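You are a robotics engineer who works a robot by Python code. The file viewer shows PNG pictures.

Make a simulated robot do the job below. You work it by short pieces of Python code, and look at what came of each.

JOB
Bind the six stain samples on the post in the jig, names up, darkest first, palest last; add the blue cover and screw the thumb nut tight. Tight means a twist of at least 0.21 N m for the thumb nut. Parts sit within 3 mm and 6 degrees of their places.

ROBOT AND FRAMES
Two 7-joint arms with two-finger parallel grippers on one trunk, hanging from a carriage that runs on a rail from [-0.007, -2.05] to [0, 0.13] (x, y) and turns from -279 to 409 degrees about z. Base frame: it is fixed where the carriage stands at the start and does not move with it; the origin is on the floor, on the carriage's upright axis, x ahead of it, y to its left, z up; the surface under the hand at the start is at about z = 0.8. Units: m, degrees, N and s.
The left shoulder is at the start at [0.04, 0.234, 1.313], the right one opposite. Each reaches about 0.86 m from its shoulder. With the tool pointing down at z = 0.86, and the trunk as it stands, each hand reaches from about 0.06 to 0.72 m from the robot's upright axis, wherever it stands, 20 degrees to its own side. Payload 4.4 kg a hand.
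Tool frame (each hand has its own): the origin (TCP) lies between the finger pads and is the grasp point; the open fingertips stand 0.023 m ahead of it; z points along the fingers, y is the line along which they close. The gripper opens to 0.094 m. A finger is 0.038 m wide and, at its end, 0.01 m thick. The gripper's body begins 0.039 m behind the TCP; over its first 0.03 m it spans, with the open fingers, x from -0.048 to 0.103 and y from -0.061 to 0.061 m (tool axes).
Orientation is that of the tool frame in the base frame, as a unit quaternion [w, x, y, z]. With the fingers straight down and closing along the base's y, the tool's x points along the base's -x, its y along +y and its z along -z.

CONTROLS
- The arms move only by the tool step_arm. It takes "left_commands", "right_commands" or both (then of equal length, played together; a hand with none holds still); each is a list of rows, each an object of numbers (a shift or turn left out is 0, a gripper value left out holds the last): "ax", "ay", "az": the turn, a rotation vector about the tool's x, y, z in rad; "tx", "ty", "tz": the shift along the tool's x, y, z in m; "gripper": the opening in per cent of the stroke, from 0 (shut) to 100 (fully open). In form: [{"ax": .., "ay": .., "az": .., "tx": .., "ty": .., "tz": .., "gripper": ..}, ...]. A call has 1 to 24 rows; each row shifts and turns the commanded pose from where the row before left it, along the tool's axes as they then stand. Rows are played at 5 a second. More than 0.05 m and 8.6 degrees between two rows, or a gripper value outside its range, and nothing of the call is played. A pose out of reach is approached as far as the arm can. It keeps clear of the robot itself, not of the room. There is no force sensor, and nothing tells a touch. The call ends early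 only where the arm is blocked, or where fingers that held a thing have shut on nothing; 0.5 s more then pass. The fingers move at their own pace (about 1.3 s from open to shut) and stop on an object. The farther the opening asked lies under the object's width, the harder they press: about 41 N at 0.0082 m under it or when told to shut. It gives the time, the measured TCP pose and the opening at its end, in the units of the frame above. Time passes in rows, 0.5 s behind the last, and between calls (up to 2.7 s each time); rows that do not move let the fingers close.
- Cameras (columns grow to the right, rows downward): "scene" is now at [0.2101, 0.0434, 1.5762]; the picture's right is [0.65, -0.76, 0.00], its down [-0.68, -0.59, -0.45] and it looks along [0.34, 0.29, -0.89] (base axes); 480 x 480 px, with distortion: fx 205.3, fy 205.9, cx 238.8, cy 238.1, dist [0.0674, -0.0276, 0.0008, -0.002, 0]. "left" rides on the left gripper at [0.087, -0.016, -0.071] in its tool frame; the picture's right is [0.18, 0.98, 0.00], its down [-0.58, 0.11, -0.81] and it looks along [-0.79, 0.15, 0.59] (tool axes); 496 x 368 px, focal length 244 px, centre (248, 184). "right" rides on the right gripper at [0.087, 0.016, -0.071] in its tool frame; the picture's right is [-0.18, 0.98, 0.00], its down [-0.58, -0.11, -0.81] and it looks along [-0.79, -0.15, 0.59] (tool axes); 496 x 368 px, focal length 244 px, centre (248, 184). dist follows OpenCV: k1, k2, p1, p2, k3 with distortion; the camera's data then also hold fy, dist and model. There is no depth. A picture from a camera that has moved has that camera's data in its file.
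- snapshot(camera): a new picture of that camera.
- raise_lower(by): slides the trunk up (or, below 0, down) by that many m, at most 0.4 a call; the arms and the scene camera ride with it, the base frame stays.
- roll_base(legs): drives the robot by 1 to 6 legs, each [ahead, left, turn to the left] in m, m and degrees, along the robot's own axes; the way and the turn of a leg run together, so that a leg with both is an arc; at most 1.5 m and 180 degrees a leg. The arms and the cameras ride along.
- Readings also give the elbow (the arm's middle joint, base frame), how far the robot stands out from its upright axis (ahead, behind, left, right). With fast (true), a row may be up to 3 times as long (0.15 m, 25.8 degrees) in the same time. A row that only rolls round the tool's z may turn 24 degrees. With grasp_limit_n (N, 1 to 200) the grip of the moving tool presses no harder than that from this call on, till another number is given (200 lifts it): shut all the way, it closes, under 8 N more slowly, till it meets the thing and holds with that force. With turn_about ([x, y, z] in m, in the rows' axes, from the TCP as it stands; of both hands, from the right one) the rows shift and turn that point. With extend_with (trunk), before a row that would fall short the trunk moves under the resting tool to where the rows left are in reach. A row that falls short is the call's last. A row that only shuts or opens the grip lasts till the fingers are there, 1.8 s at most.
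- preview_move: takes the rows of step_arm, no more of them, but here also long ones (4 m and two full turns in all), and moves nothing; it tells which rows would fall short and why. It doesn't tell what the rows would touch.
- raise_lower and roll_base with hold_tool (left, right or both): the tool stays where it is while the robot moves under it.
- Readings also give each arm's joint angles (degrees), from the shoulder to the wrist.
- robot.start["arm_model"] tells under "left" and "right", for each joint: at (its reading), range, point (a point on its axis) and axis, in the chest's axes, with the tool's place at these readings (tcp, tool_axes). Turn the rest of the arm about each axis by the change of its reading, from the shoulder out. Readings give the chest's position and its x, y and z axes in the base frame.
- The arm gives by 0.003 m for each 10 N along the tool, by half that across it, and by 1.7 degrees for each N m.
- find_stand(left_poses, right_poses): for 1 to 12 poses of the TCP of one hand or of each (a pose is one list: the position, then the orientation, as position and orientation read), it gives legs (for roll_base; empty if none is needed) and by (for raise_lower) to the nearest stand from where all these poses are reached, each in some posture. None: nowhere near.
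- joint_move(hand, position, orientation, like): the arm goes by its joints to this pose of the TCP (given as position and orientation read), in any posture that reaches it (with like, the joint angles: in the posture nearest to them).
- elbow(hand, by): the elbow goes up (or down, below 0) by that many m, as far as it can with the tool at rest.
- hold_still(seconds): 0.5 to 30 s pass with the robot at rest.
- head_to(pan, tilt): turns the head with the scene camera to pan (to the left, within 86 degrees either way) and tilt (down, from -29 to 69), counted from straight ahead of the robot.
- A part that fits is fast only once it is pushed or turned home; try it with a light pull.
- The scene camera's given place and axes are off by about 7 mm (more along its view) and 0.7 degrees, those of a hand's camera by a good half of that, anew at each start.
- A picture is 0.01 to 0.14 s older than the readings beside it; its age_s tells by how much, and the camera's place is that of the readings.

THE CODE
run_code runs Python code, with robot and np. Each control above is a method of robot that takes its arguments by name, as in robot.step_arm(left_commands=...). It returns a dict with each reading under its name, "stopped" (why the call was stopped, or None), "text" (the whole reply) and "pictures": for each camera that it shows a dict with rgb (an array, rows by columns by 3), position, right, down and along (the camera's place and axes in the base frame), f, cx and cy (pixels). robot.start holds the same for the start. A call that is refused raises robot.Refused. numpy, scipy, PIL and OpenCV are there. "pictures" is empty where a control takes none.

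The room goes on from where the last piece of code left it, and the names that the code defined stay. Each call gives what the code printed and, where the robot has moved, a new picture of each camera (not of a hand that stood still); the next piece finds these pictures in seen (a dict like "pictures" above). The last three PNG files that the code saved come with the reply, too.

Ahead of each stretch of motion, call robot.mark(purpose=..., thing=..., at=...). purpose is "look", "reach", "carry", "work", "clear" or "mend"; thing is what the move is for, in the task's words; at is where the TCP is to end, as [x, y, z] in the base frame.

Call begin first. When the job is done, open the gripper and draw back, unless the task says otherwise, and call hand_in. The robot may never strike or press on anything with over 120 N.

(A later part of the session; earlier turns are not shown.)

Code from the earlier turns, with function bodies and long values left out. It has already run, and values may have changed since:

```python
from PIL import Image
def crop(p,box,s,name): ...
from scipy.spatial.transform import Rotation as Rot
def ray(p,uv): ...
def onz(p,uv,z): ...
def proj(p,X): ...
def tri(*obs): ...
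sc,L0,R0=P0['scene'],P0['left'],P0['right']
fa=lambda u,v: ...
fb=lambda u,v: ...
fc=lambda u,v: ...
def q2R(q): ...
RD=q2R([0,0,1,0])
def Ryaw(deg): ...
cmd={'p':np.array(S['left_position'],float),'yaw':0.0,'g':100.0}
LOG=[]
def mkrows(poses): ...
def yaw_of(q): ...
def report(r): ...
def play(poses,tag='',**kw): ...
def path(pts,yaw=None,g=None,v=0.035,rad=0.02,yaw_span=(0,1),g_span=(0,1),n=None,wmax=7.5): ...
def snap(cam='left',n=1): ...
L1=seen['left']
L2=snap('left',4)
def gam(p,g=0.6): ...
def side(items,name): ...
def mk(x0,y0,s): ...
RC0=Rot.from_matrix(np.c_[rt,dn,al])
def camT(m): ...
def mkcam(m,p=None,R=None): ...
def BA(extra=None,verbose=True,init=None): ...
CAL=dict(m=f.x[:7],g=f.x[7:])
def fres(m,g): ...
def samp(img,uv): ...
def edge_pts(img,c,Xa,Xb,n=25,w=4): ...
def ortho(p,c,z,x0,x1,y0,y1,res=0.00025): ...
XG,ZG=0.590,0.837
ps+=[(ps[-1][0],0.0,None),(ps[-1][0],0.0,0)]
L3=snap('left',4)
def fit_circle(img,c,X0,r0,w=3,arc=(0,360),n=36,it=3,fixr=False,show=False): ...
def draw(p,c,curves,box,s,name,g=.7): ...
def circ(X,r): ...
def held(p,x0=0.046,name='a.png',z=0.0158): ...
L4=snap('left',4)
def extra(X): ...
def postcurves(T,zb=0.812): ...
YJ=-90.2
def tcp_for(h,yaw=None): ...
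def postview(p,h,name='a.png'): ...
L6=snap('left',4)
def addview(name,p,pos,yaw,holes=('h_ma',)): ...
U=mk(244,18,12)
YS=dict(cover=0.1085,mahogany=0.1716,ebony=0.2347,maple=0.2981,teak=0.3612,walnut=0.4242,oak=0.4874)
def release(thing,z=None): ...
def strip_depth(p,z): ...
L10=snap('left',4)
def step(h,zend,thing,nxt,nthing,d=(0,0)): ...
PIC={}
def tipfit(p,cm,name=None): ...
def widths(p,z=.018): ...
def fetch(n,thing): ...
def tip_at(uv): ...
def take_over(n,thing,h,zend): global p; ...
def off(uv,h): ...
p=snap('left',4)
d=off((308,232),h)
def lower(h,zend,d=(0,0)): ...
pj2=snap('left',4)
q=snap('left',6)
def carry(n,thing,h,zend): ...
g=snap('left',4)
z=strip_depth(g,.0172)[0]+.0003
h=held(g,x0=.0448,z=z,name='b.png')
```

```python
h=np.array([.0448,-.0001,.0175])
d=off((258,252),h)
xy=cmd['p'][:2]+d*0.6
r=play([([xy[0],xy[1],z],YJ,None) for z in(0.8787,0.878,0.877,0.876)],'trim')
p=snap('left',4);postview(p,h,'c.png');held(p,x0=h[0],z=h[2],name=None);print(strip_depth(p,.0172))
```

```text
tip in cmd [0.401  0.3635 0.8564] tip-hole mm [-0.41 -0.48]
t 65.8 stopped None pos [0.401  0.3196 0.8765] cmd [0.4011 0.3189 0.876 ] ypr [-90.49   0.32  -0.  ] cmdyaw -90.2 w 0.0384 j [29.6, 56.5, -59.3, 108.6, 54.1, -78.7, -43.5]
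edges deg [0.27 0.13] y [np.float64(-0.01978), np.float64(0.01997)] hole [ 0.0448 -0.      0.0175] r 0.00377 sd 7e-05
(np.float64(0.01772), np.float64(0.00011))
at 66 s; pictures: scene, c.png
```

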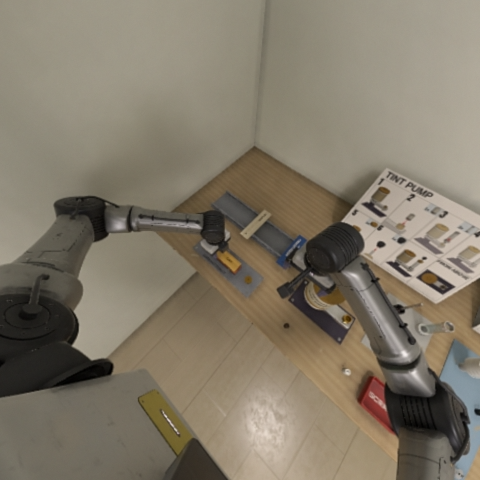

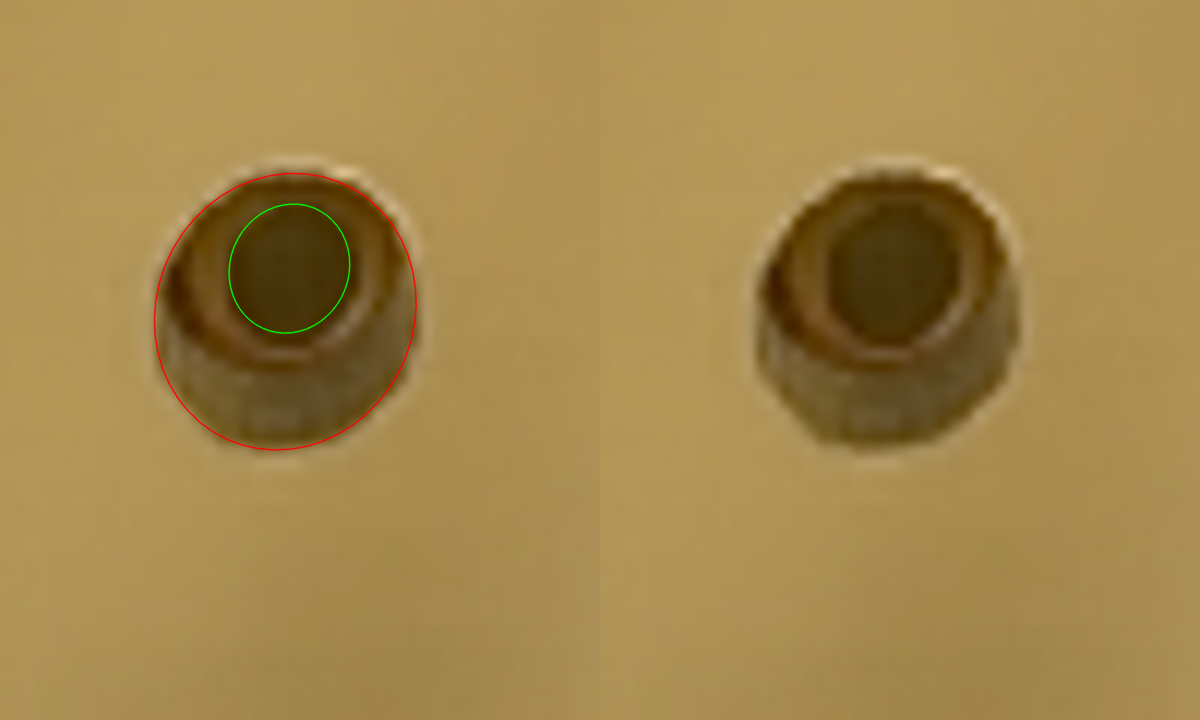

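```python
d=off((292,272),h)
def lower(h,zend,d=(0,0)):
    xy=cmd['p'][:2]+np.array(d)
    n=max(2,int(np.ceil((0.872-zend)/0.004)));f=np.linspace(0,1,n+1)[1:];f=0.5*(.5-.5*np.cos(np.pi*f))+.5*f
    zs=[z for z in(0.8787,0.878,0.877,0.876,0.875,0.8737,0.872) if z<cmd['p'][2]-1e-6]+list(0.872+(zend-0.872)*f)
    r=play([([xy[0],xy[1],z],YJ,None) for z in zs],'lower')
    p=snap('left',3);dz=strip_depth(p,h[2]);print('depth in hand',dz)
    ok=r['stopped'] is None and abs(dz[0]-h[2])<0.0015 and abs(r['left_position'][2]-zend)<0.003 and r['left_grip_width']>0.036
    return ok,p
h=step(h,0.855,'oak stain sample','maple','maple stain sample',d=d*0.5)
POST=np.array([0.4012,0.3640])
take_over('maple','maple stain sample',h,0.860)
```

```text
tip in cmd [0.4014 0.364  0.8564] tip-hole mm [0.25 0.35]
t 67.9 stopped None pos [0.4011 0.3208 0.8571] cmd [0.4012 0.3191 0.855 ] ypr [-90.49   0.32  -0.  ] cmdyaw -90.2 w 0.0384 j [28.6, 55.1, -60.1, 105.6, 52.7, -76.5, -44.5]
depth in hand (np.float64(0.01712), np.float64(-9e-05))
t 68.9 stopped None pos [0.4012 0.3209 0.8572] cmd [0.4012 0.3191 0.855 ] ypr [-90.49   0.16  -0.  ] cmdyaw -90.2 w 0.053 j [28.6, 55.1, -60.1, 105.6, 52.8, -76.5, -44.5]
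after release (np.float64(0.01886), np.float64(-0.00046))
t 74.3 stopped None pos [0.5911 0.2981 0.8403] cmd [0.59   0.2981 0.838 ] ypr [-0.34 -0.12 -0.23] cmdyaw 0.0 w 0.0387 j [41.6, 27.6, -47.0, 61.0, 47.0, -81.4, 19.9]
z 0.01808
edges deg [-0.12 -0.2 ] y [np.float64(-0.02021), np.float64(0.01969)] hole [ 0.045  -0.0003  0.0181] r 0.00372 sd 8e-05
t 79.1 stopped None pos [0.4016 0.3202 0.8795] cmd [0.4012 0.319  0.879 ] ypr [-90.65   0.08  -0.08] cmdyaw -90.2 w 0.0387 j [30.1, 56.9, -59.6, 109.0, 54.6, -78.8, -43.5]
edges deg [-0.08 -0.02] y [np.float64(-0.02018), np.float64(0.01971)] hole [ 0.0449 -0.0002  0.0181] r 0.00372 sd 8e-05
(np.float64(0.01809), np.float64(-0.00022))
at 79 s; pictures: scene, a.png, b.png, c.png
```

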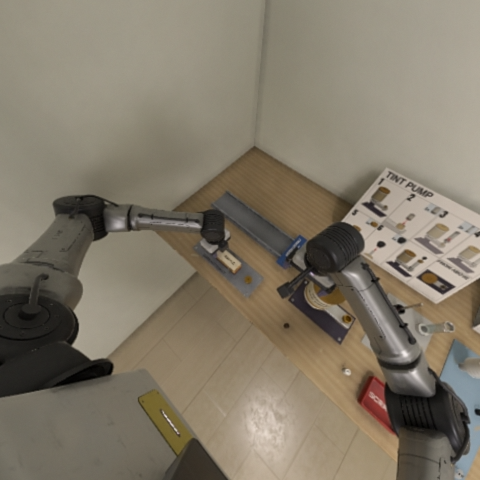

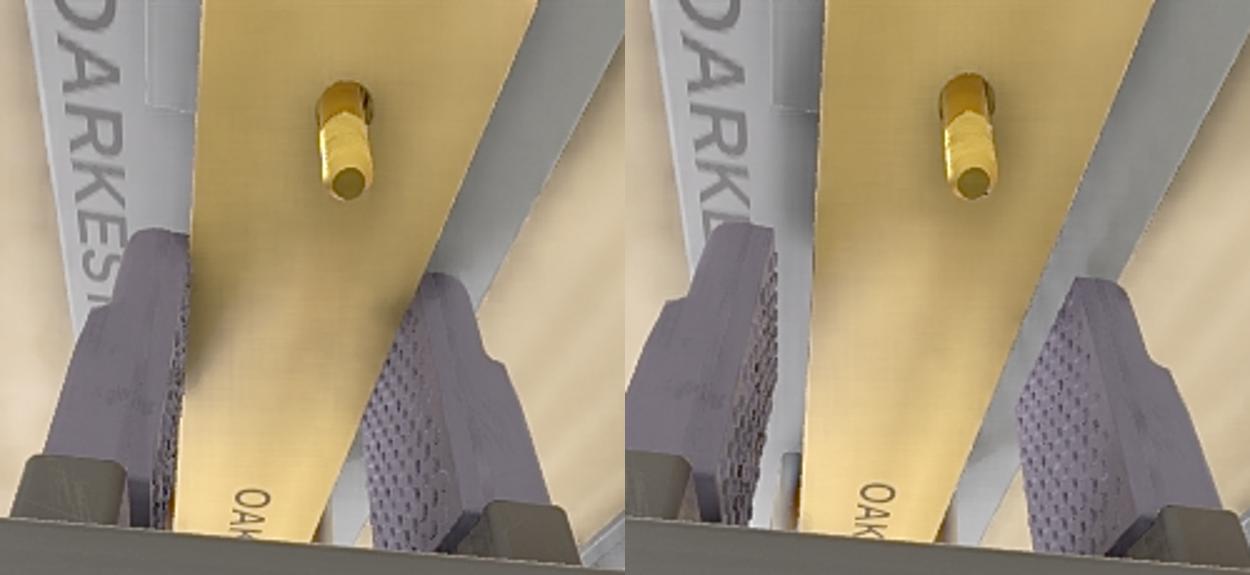

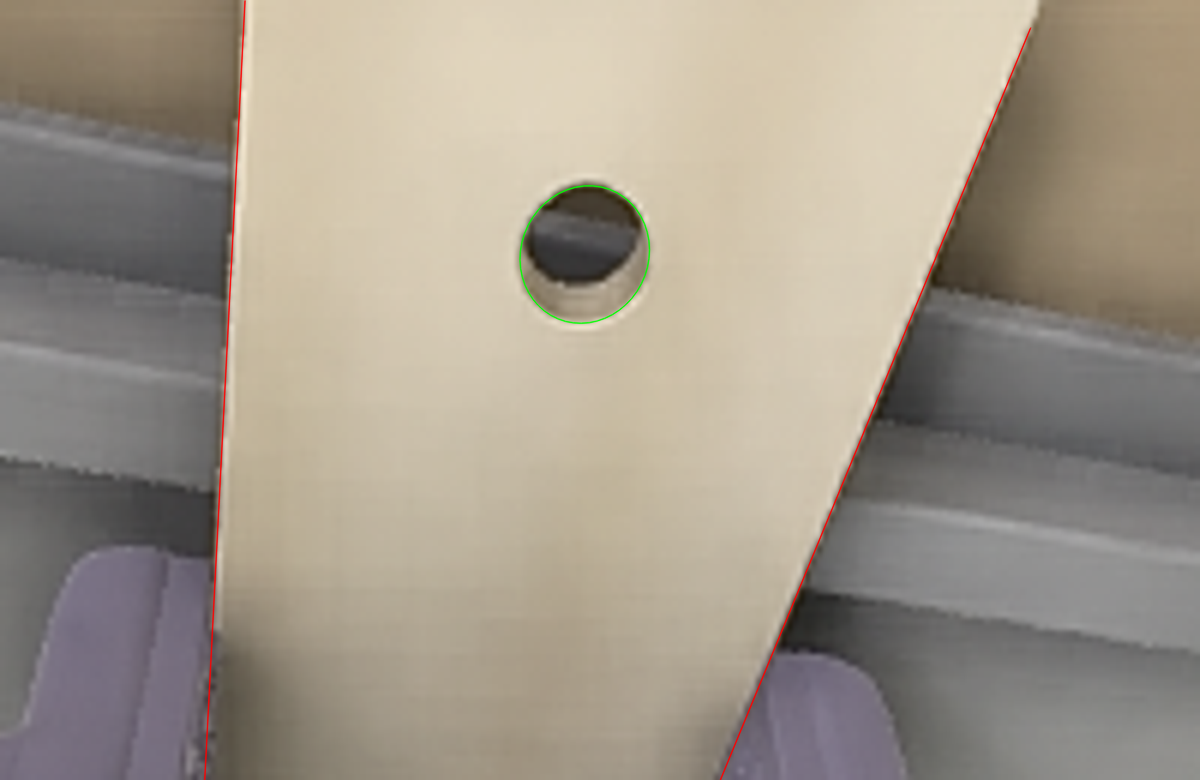

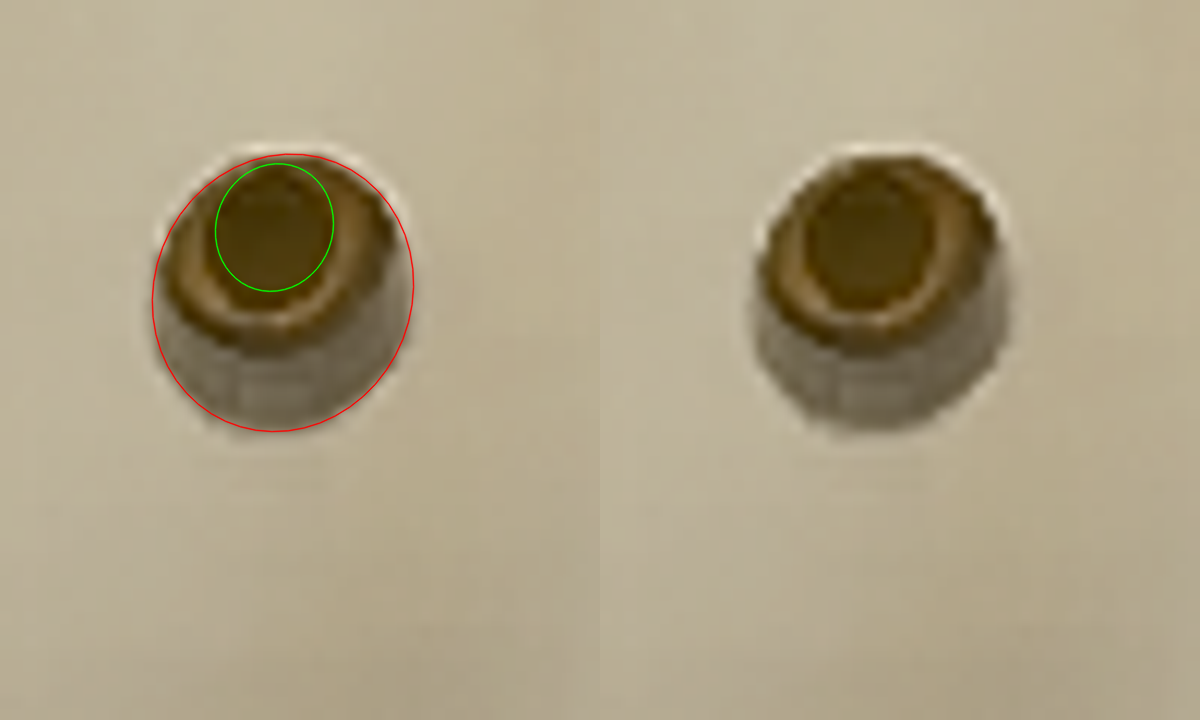

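```python
d=off((270,238),h)
old=tcp_for(h);YJ=-89.85;d=d*0.4+tcp_for(h)-old;print(d)
step(h,0.8597,'maple stain sample',None,None,d=d)
print(widths(PIC['maple stain sample'][1]).round(2))
# would the way to the cover be free of the other arm?
p0=cmd['p'];ps=path([[p0[0],p0[1],0.90],[XG,YS['cover'],0.885],[XG,YS['cover'],0.838]],yaw=0.3,yaw_span=(.12,.93),rad=0.022,wmax=8.3)
print(robot.preview_move(left_commands=mkrows(ps))['text'])
R1=snap('right');Image.fromarray(R1['rgb']).resize((992,736),Image.BICUBIC).save('c.png')
```

```text
tip in cmd [0.4012 0.3637 0.8564] tip-hole mm [-0.05 -0.29]
[ 0.0003 -0.0001]
t 81.6 stopped None pos [0.4017 0.3193 0.8659] cmd [0.4015 0.3188 0.8597] ypr [-90.32   0.97  -0.  ] cmdyaw -89.85 w 0.0388 j [29.6, 55.7, -60.3, 107.1, 52.9, -78.1, -43.5]
depth in hand (np.float64(0.01704), np.float64(-0.00024))
CHECK
Traceback (most recent call last):
  File "code33", line 5, in <module>
    print(widths(PIC['maple stain sample'][1]).round(2))
                 ~~~^^^^^^^^^^^^^^^^^^^^^^
KeyError: 'maple stain sample'
at 82 s; pictures: scene, left
```

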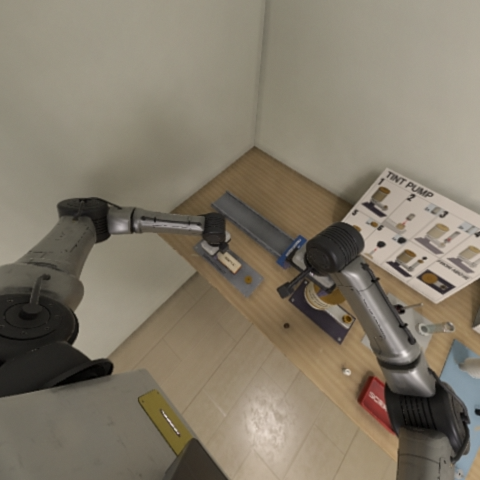

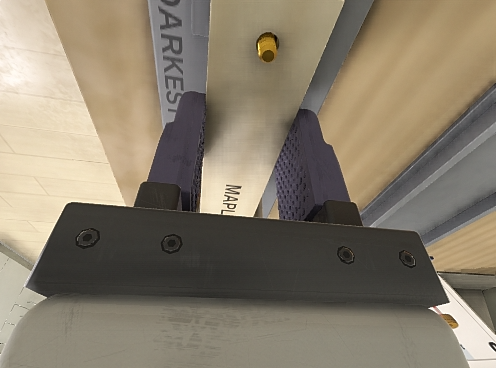

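```python
pj3=snap('left',6)
r=LOG[-1]['r'];Rm=q2R(r['left_orientation']);c=mkcam(CAL['m'])
hh=held(pj3,x0=.045,z=.017,name=None)
def postline(p,pos,R,uv):
    cw=mkcam(CAL['m'],pos,R);T=onz(cw,uv,CAL['X']['tip'][2]);return cw,T
i1=draw(pj3,c,[(circ([.045,-.0002,.017],.00375),(255,0,0))],(244,18,294,78),12,None);i2=draw(pj3,c,[],(244,18,294,78),12,None)
Image.fromarray(np.hstack([i1,i2])).save('a.png')
print(widths(pj3,.0175).round(2))
po=PIC['oak stain sample']
side([(gam(po[0]),(244,18,294,88),12),(gam(po[1]),(244,18,294,88),12)],'b.png');print(widths(po[1]).round(2))
```

```text
edges deg [-0.12  0.32] y [np.float64(-0.0202), np.float64(0.0197)] hole [ 0.0455 -0.0005  0.017 ] r 0.00333 sd 0.00016
[[ 47.5  -20.23  19.92  16.93]
 [ 32.5  -20.2   19.84  17.18]
 [ 15.   -20.13  19.52  18.06]
 [ -7.5  -20.08  19.39  18.45]
 [-37.5  -20.07  19.36  18.56]]
[[ 47.5  -20.37  19.2   18.75]
 [ 32.5  -20.33  19.19  18.87]
 [ 15.   -20.27  19.27  18.82]
 [ -7.5  -20.12  19.05  19.66]
 [-37.5  -20.19  19.33  18.86]]
at 82 s; pictures: a.png, b.png
```

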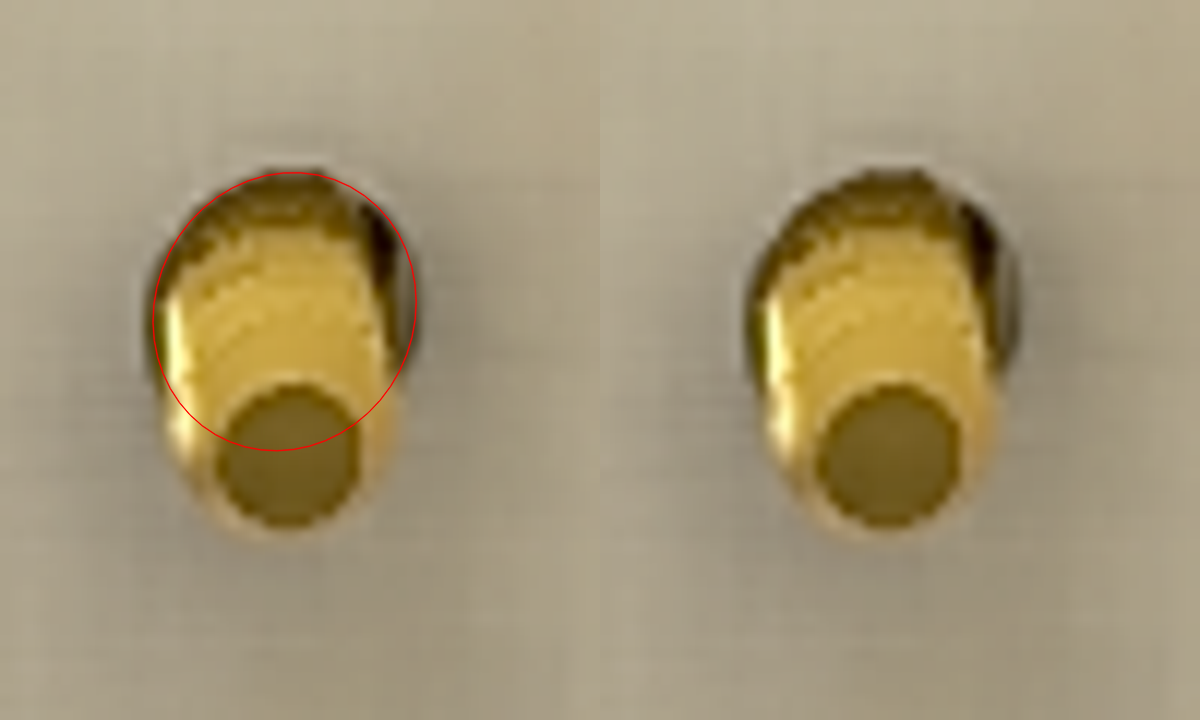

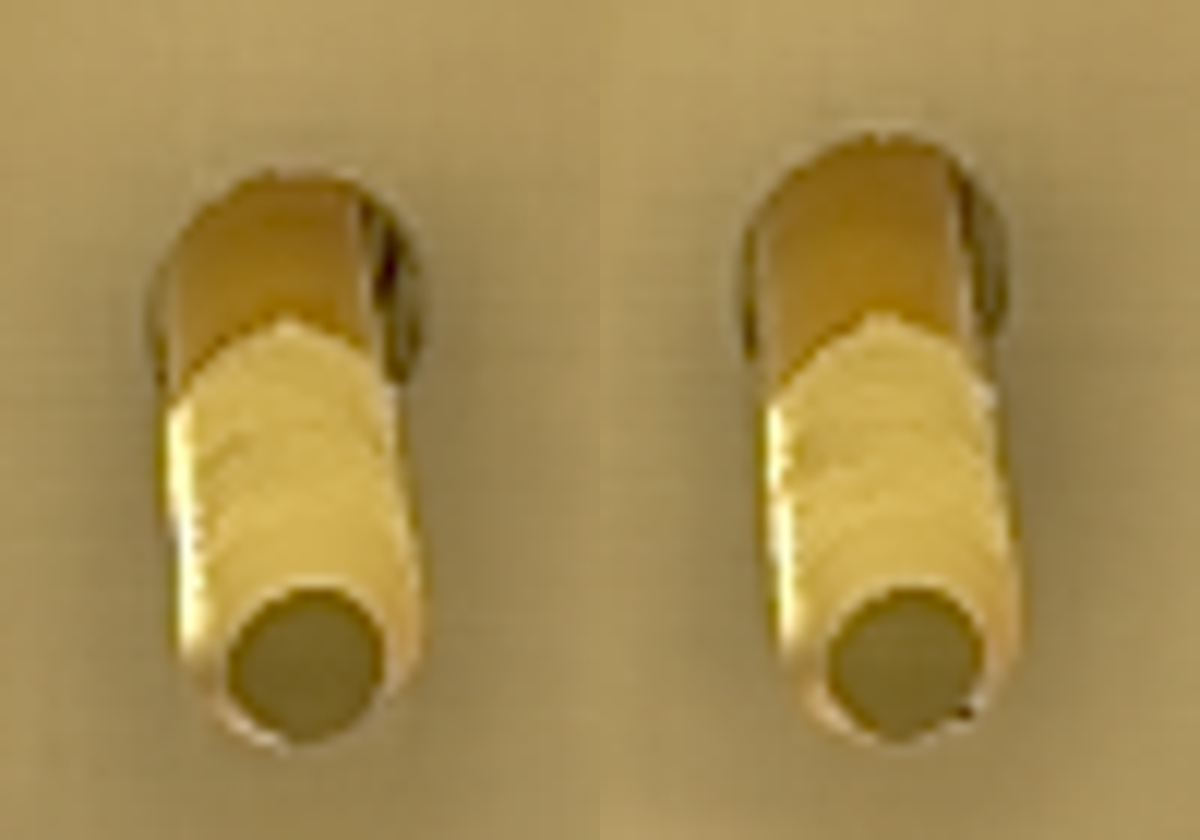

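```python
pos=np.array(r['left_position']);cw,T=postline(pj3,pos,Rm,U(289,456));hw=pos+Rm.apply([.045,-.0002,.017]);print(T,hw,(T-hw)*1000)
d=np.clip((T-hw)[:2],-.0008,.0008)
robot.mark(purpose='mend',thing='maple stain sample',at=[float(cmd['p'][0]+d[0]),float(cmd['p'][1]+d[1]),0.8597])
x,y=cmd['p'][:2]
r=play([([x,y,0.863],YJ,None),([x+d[0]*.5,y+d[1]*.5,0.8655],YJ,None),([x+d[0],y+d[1],0.866],YJ,None),([x+d[0],y+d[1],0.8655],YJ,None),([x+d[0],y+d[1],0.8645],YJ,None),([x+d[0],y+d[1],0.8635],YJ,None),([x+d[0],y+d[1],0.8622],YJ,None)],'recentre')
p=snap('left',5);print(strip_depth(p,.0172))
i1=draw(p,c,[(circ([.045,-.0002,.017],.00375),(255,0,0))],(244,18,294,78),12,None);i2=draw(p,c,[],(244,18,294,78),12,None)
Image.fromarray(np.hstack([i1,i2])).save('a.png')
```

```text
[0.4017 0.3637 0.8564] [0.4018 0.3646 0.8497] [-0.0496 -0.8441  6.7174]
t 83.3 stopped None pos [0.4007 0.3195 0.8642] cmd [0.4014 0.318  0.8622] ypr [-90.32   0.08  -0.08] cmdyaw -89.85 w 0.0387 j [29.2, 55.8, -60.1, 106.8, 53.5, -77.1, -44.1]
(np.float64(0.01676), np.float64(-0.00022))
at 83 s; pictures: scene, a.png
```

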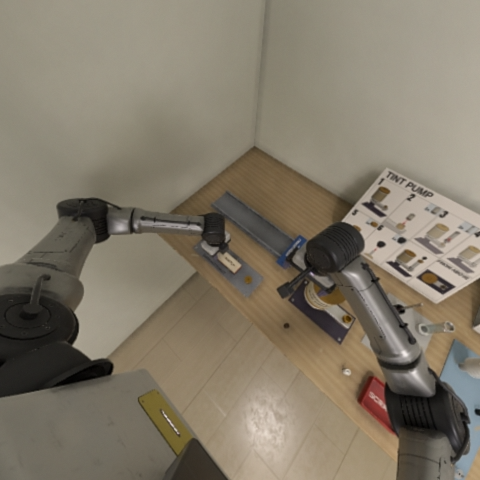

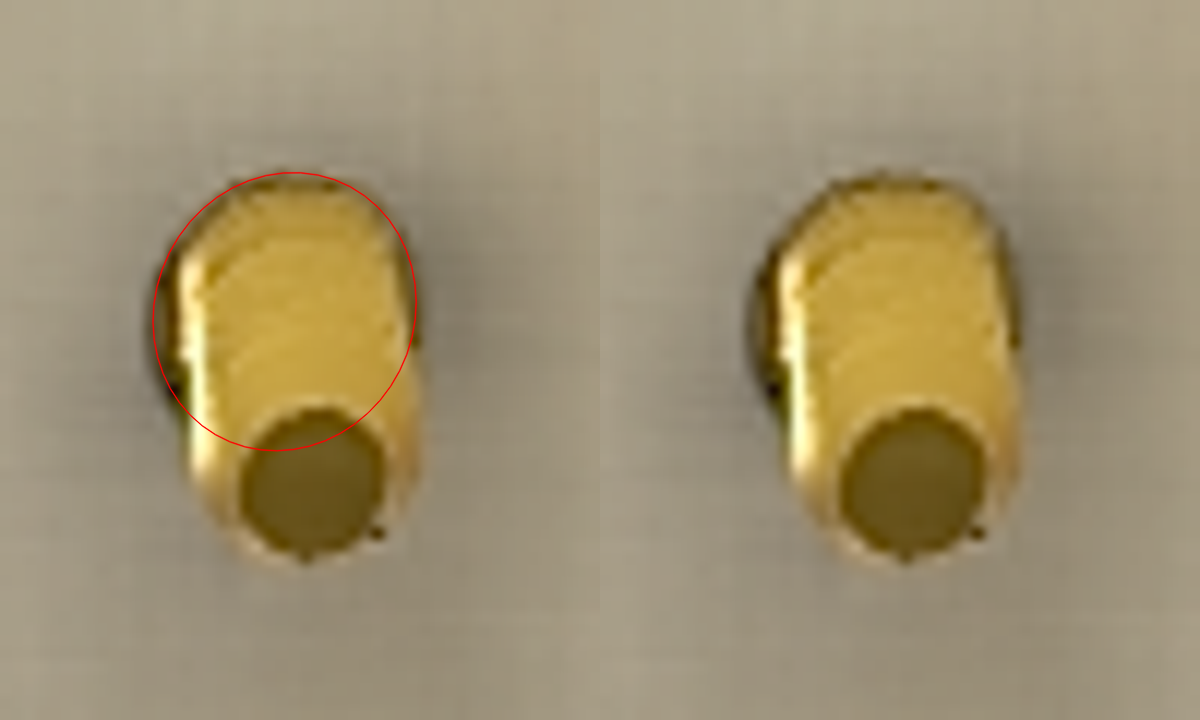

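```python
x,y=cmd['p'][:2]
robot.mark(purpose='carry',thing='maple stain sample',at=[float(x),float(y),0.862])
r=play([([x,y,0.861],YJ,None),([x,y,0.860],YJ,None)],'lower')
pm=snap('left',3)
release('maple stain sample');q=snap('left',6);print('after release',strip_depth(q,.0195));PIC['maple stain sample']=(pm,q,dict(cmd))
print(widths(q,.0195).round(2))
side([(gam(pm),(130,0,380,230),2.5),(gam(q),(130,0,380,230),2.5)],'a.png')
p0=cmd['p'];ps=path([[p0[0],p0[1],0.90],[XG,YS['cover'],0.885],[XG,YS['cover'],0.838]],yaw=0.3,yaw_span=(.12,.93),rad=0.022,wmax=8.3)
pv=robot.preview_move(left_commands=mkrows(ps));print(pv)
print(robot.preview_move(left_commands=[{'tx':0}]))
R1=snap('right');Image.fromarray(R1['rgb']).resize((992,736),Image.BICUBIC).save('c.png')
```

```text
t 84.0 stopped None pos [0.401  0.3185 0.8618] cmd [0.4014 0.318  0.86  ] ypr [-90.49  -0.41  -0.24] cmdyaw -89.85 w 0.0387 j [29.1, 55.6, -60.1, 106.4, 53.6, -76.7, -44.3]
t 85.0 stopped None pos [0.4012 0.3197 0.8605] cmd [0.4014 0.318  0.86  ] ypr [-90.49  -0.41  -0.24] cmdyaw -89.85 w 0.0526 j [29.0, 55.6, -60.1, 106.3, 53.6, -76.6, -44.4]
after release (np.float64(0.01793), np.float64(-0.00011))
[[ 47.5  -20.19  20.47  17.81]
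 [ 32.5  -20.14  20.44  17.98]
 [ 15.   -19.88  20.21  19.08]
 [ -7.5  -19.91  20.2   19.03]
 [-37.5  -20.07  20.31  18.43]]
{'stopped': None, 'text': 'every row is in reach', 'every row is in reach': '', 'pictures': {}}
{'stopped': None, 'text': 'every row is in reach', 'every row is in reach': '', 'pictures': {}}
at 85 s; pictures: scene, left, a.png, c.png
```

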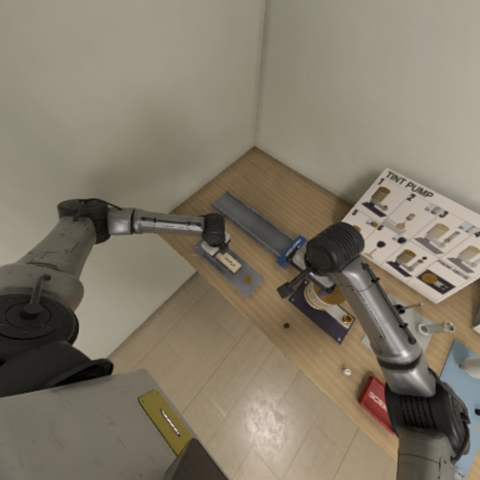

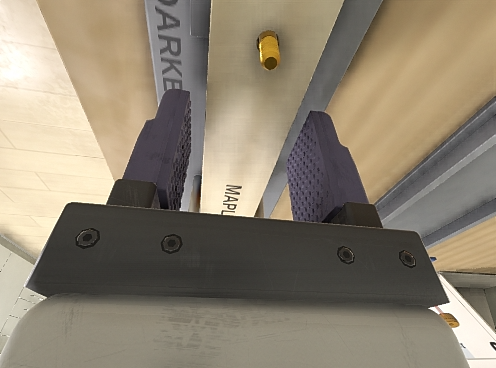

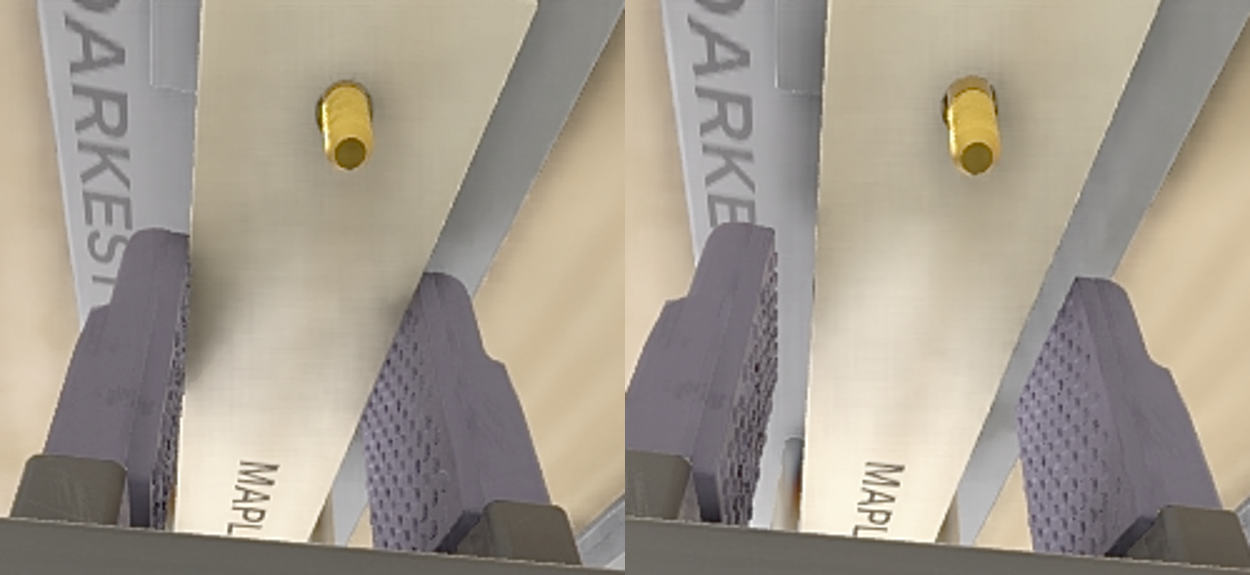

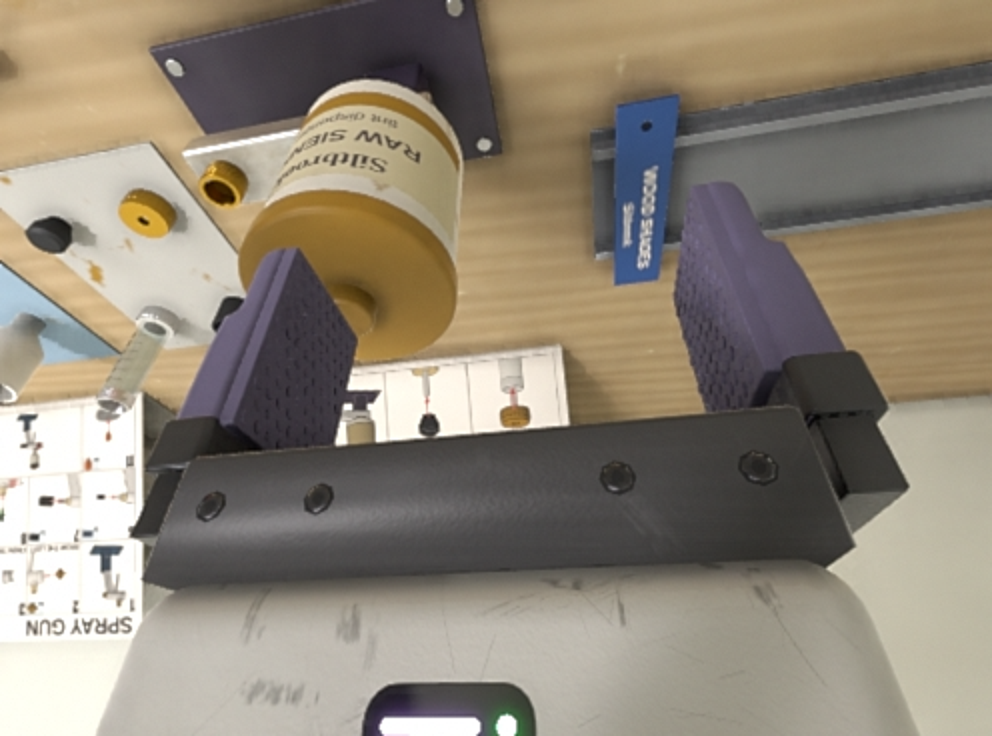

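```python
print('jar knob',tri((R1,(171,158)),(sc,fa(790,640))),'jar +y side',[onz(R1,(228,150),z) for z in(.9,.95,1.0)])
def meas_R(p):
    return Rot.from_matrix(np.c_[p['right'],p['down'],p['along']])*RC0.inv()
def ypr(R): return (R*RD.inv()).as_euler('ZYX',degrees=True).round(2)
print([ypr(meas_R(x)) for x in(L0,L1,L2,L3,L4,L6,L10,po[1],pm,q)])
def mkrows(poses):
    rows=[];p=cmd['p'].copy();R=cmd.get('R') if cmd.get('R') is not None else Ryaw(cmd['yaw'])
    for (pn,yn,g) in poses:
        Rn=Ryaw(yn);t=R.inv().apply(np.array(pn)-p);a=(R.inv()*Rn).as_rotvec()
        r=dict(tx=float(t[0]),ty=float(t[1]),tz=float(t[2]),ax=float(a[0]),ay=float(a[1]),az=float(a[2]))
        r={k:v for k,v in r.items() if abs(v)>1e-9} or {'tz':0.0}
        if g is not None:r['gripper']=float(g)
        rows.append(r);p=np.array(pn,float);R=Rn
    return rows
_play=play
def play(poses,tag='',**kw):
    r=_play(poses,tag,**kw);cmd['R']=None;return r
Rq=Rot.concatenate([meas_R(q),meas_R(pm),q2R(LOG[-1]['r']['left_orientation'])]).mean();pos=np.array([0.4011,0.3192,0.8609])
cw=mkcam(CAL['m'],pos,Rq);X,rr,sd=fit_circle(q['rgb'],cw,onz(cw,(269.5,63.3),.8564),.002,w=2);print(X,rr,sd,ypr(Rq))
pos[:2]+=0.6*(CAL['X']['tip'][:2]-X[:2]);print(pos)
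cmd['p']=pos;cmd['R']=Rq;cmd['yaw']=float(ypr(Rq)[0]);YJ=-90.2;YS['cover']=0.1083;POST=np.array([0.4014,0.3638])
fetch('cover','blue cover');g=snap('left',4);z=strip_depth(g,.0172)[0]+.0002;h=held(g,x0=.0448,z=z,name='b.png')
```

```text
jar knob (array([ 0.4685, -0.0422,  1.0277]), [0.0092, 0.0092]) jar +y side [array([ 0.6027, -0.0337,  0.9   ]), array([ 0.5531, -0.0185,  0.95  ]), array([ 0.5035, -0.0033,  1.    ])]
[array([ 0.02, -0.04, -0.04]), array([-0.04,  0.04,  0.08]), array([-0.04,  0.09, -0.01]), array([-0.02,  0.13, -0.01]), array([-90.2 ,   0.03,   0.18]), array([-90.06,  -0.1 ,   0.17]), array([-90.05,  -0.26,   0.08]), array([-90.46,   0.14,  -0.08]), array([-90.54,  -0.33,  -0.05]), array([-90.48,  -0.25,  -0.15])]
[0.4016 0.3641 0.8564] 0.002003445858334437 4.697416220457506e-05 [-90.5   -0.33  -0.15]
[0.4011 0.319  0.8609]
t 90.6 stopped None pos [0.5909 0.1082 0.8372] cmd [0.59   0.1083 0.838 ] ypr [ 0.23 -0.34  0.23] cmdyaw 0.0 w 0.0386 j [43.4, 9.1, -50.1, 57.0, 36.6, -84.5, 33.7]
edges deg [0.33 0.16] y [np.float64(-0.02003), np.float64(0.01995)] hole [0.0454 0.0001 0.0171] r 0.00314 sd 0.00021
at 91 s; pictures: scene, left, b.png
```

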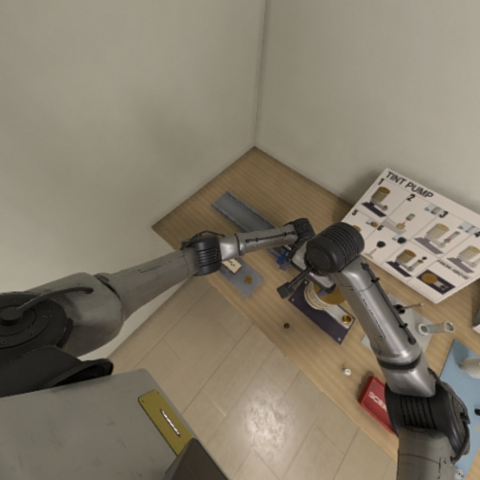

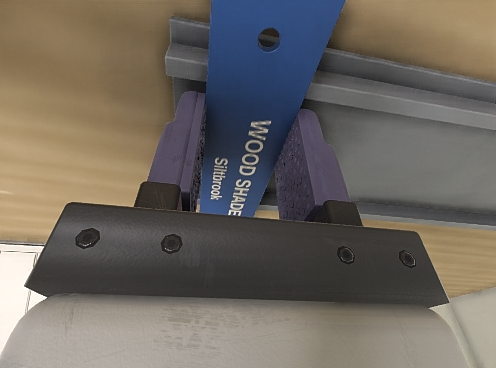

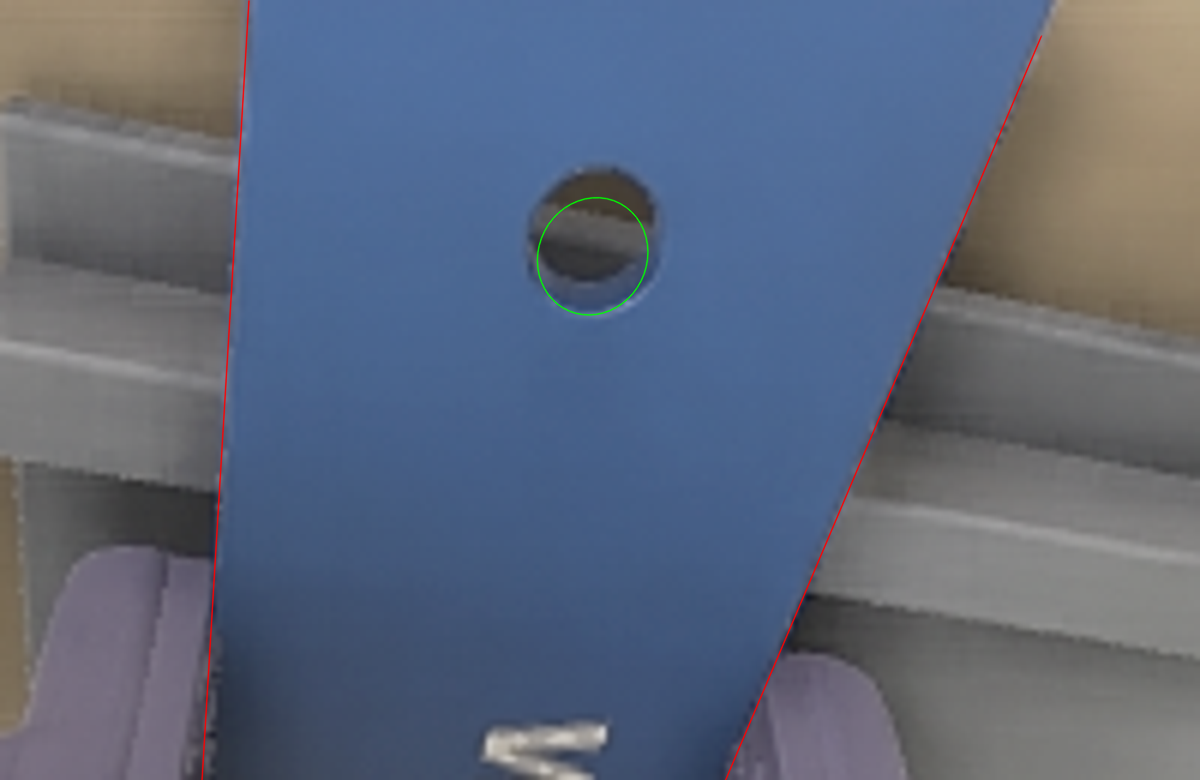

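```python
h=held(g,x0=.0462,z=z,name='b.png');print(ypr(meas_R(g)),widths(g,.017).round(2))
assert abs(h[0]-.0461)<.0005
h[1]=0.0
r=carry('cover','blue cover',h,0.8655)
p=snap('left',5);held(p,x0=h[0],z=h[2],name=None);print(strip_depth(p,.0172),ypr(meas_R(p)));postview(p,h,'c.png')
```

```text
edges deg [0.33 0.16] y [np.float64(-0.02002), np.float64(0.01995)] hole [ 0.0462 -0.      0.0171] r 0.00376 sd 0.00011
[ 0.05 -0.34  0.35] [[ 47.5  -20.04  19.9   16.91]
 [ 32.5  -20.07  19.85  16.95]
 [ 15.   -20.15  19.77  16.95]
 [ -7.5  -20.21  19.48  17.46]
 [-37.5  -20.61  19.71  16.07]]
t 95.6 stopped None pos [0.4026 0.317  0.8799] cmd [0.4012 0.3176 0.879 ] ypr [-89.84   0.57   0.08] cmdyaw -90.2 w 0.0386 j [30.2, 56.4, -59.8, 109.0, 53.8, -79.3, -42.2]
edges deg [0.49 0.15] y [np.float64(-0.01986), np.float64(0.0198)] hole [0.0461 0.0001 0.0171] r 0.00371 sd 0.00013
(np.float64(0.01757), np.float64(0.0)) [-89.72   0.62   0.13]
at 96 s; pictures: scene, left, b.png, c.png
```

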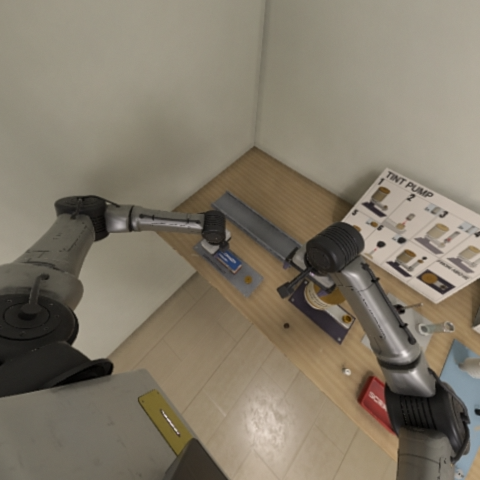

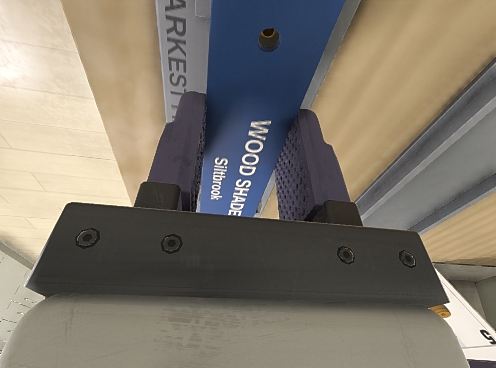

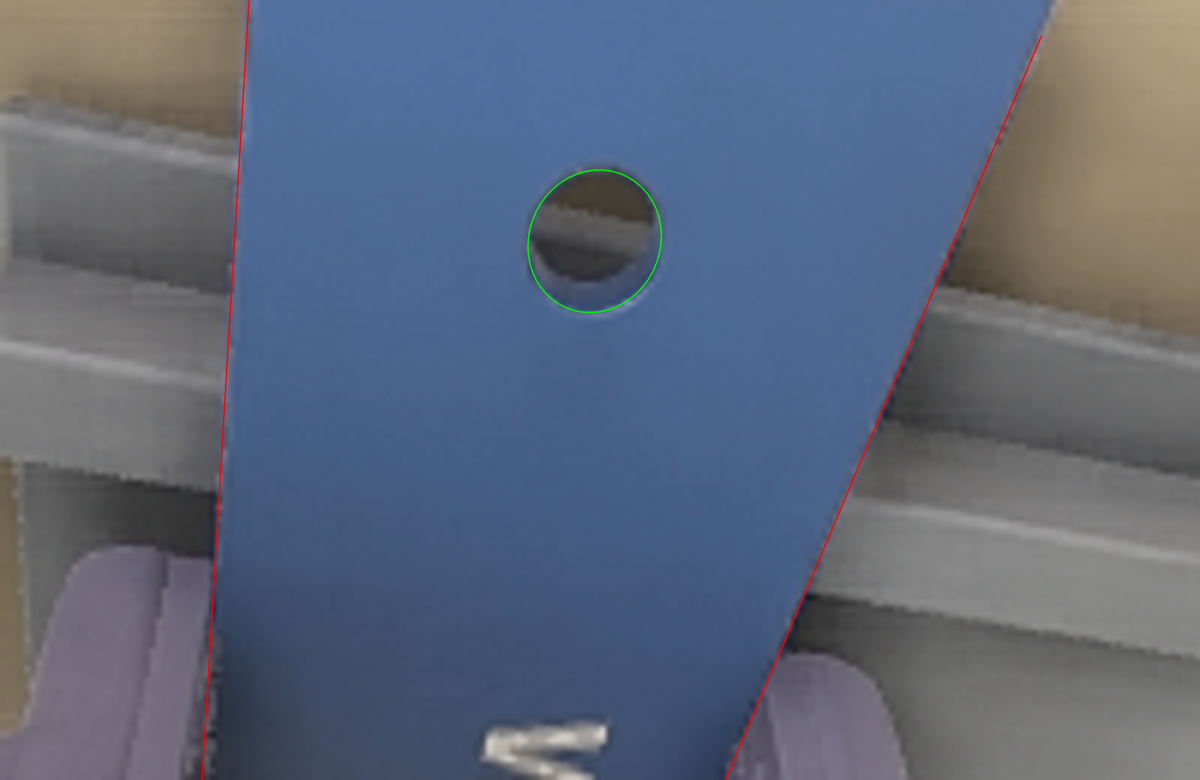

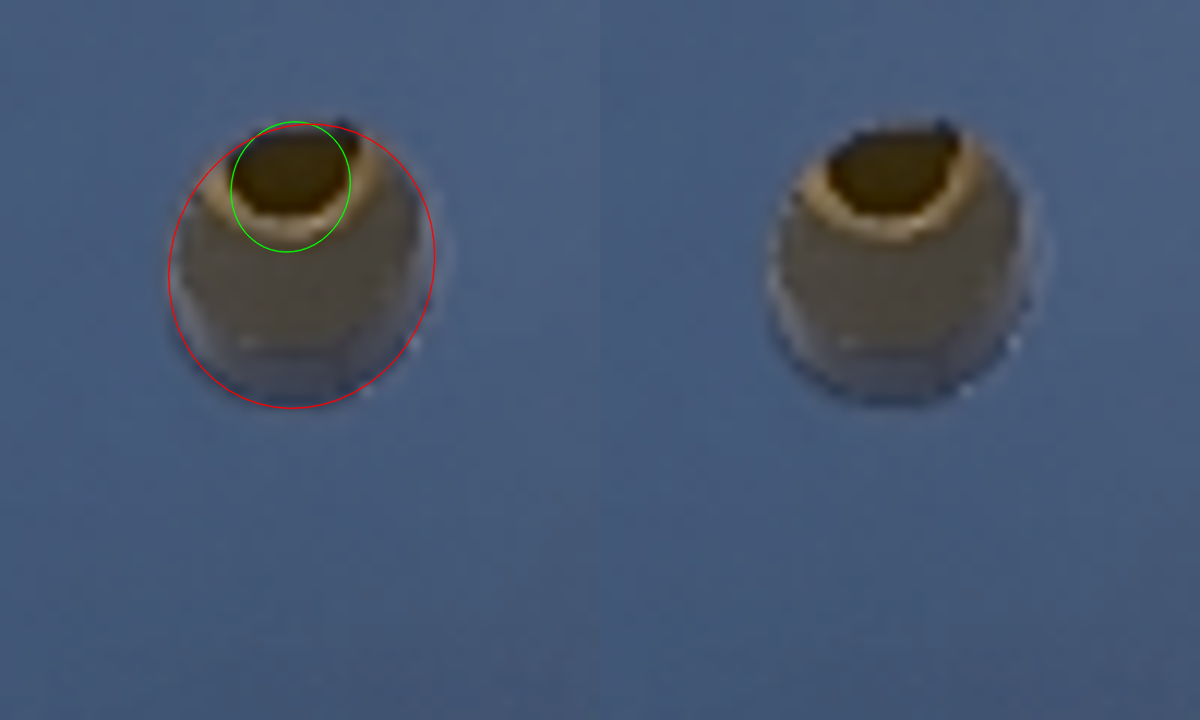

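```python
def Rypr(y,p_,r_): return Rot.from_euler('ZYX',[y,p_,r_],degrees=True)*RD
pos=np.array([0.4015,0.3172,0.8795]);Rm=Rypr(-89.8,0.5,0.1)
cw,T=postline(p,pos,Rm,U(295,145));hw=pos+Rm.apply(h+[0,0,.004]);print(T,hw,(T-hw)*1000)
cmd['p']=pos;cmd['R']=Rypr(-89.85,0.35,0.1);cmd['yaw']=-89.85;YJ=-90.05
POST=hw[:2]+0.6*(T-hw)[:2];xy=tcp_for(h);print(POST,xy)
r=play([([xy[0],xy[1],z],YJ,None) for z in(0.8793,0.8787,0.878,0.877,0.876,0.875)],'trim')
p=snap('left',4);postview(p,h,'c.png');held(p,x0=h[0],z=h[2],name=None);print(strip_depth(p,.0172),ypr(meas_R(p)))
```

```text
[0.4014 0.3644 0.8564] [0.4014 0.3636 0.8588] [-0.0037  0.8165 -2.3805]
[0.4014 0.3641] [0.4013 0.3179]
t 97.1 stopped None pos [0.4023 0.3185 0.8757] cmd [0.4013 0.3179 0.875 ] ypr [-90.32  -0.08   0.08] cmdyaw -90.05 w 0.0386 j [29.8, 56.5, -59.8, 108.4, 54.2, -78.1, -43.3]
edges deg [0.13 0.14] y [np.float64(-0.01991), np.float64(0.01979)] hole [0.0461 0.     0.0171] r 0.00373 sd 0.00012
(np.float64(0.01757), np.float64(-2e-05)) [-90.34  -0.08   0.12]
at 97 s; pictures: scene, left, c.png
```

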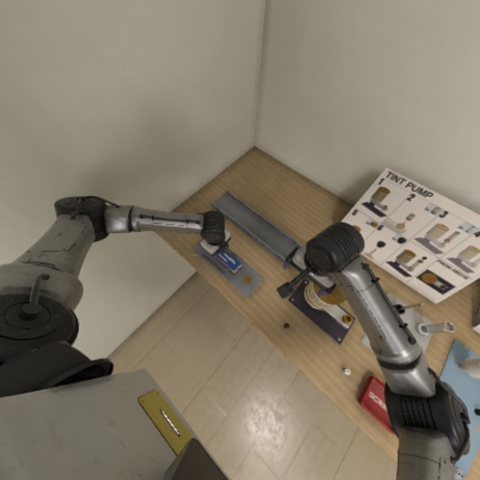

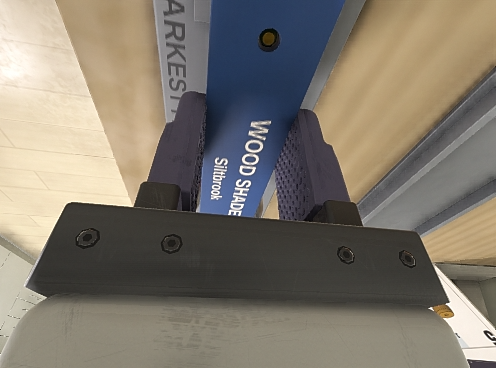

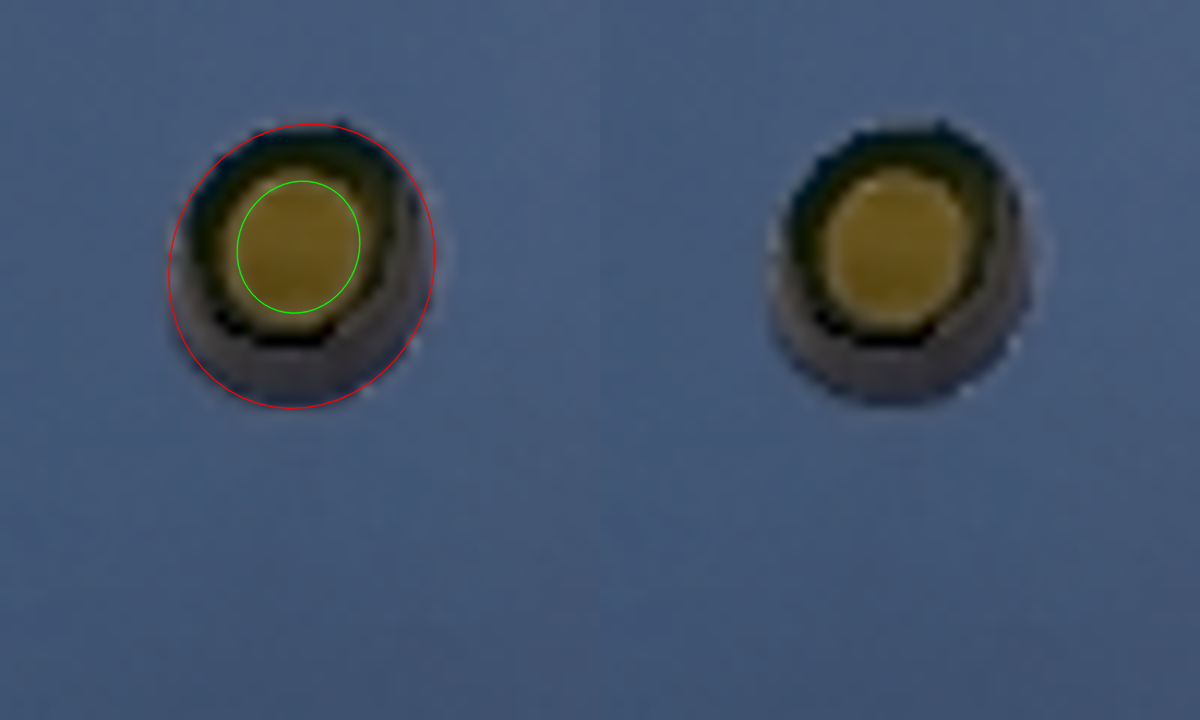

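```python
h[2]=.0173;YJ=-89.9
robot.mark(purpose='carry',thing='blue cover',at=[0.4013,0.3177,0.865])
step(h,0.8648,'blue cover',None,None,d=(0.0,-0.0002))
if 'blue cover' in PIC:
    q=snap('left',6);print(widths(q,.019).round(2),ypr(meas_R(q)))
    side([(gam(q),(244,10,294,75),12),(gam(L1),(60,20,120,80),13)],'b.png')
```

```text
t 98.3 stopped None pos [0.4022 0.3174 0.8641] cmd [0.4013 0.3177 0.8648] ypr [-90.32  -0.08   0.08] cmdyaw -89.9 w 0.0386 j [29.3, 55.7, -60.1, 107.0, 53.5, -77.1, -43.7]
depth in hand (np.float64(0.01768), np.float64(-2e-05))
t 99.3 stopped None pos [0.4022 0.3174 0.8642] cmd [0.4013 0.3177 0.8648] ypr [-90.32  -0.08   0.08] cmdyaw -89.9 w 0.0527 j [29.4, 55.7, -60.1, 107.0, 53.5, -77.1, -43.7]
after release (np.float64(0.01986), np.float64(-0.00064))
[[ 47.5  -20.47  19.16  19.62]
 [ 32.5  -20.43  19.11  19.83]
 [ 15.   -20.54  19.12  19.54]
 [ -7.5  -20.59  19.18  19.3 ]
 [-37.5  -20.56  19.13  19.49]] [-90.3   -0.11   0.04]
at 99 s; pictures: scene, left, a.png, b.png
```

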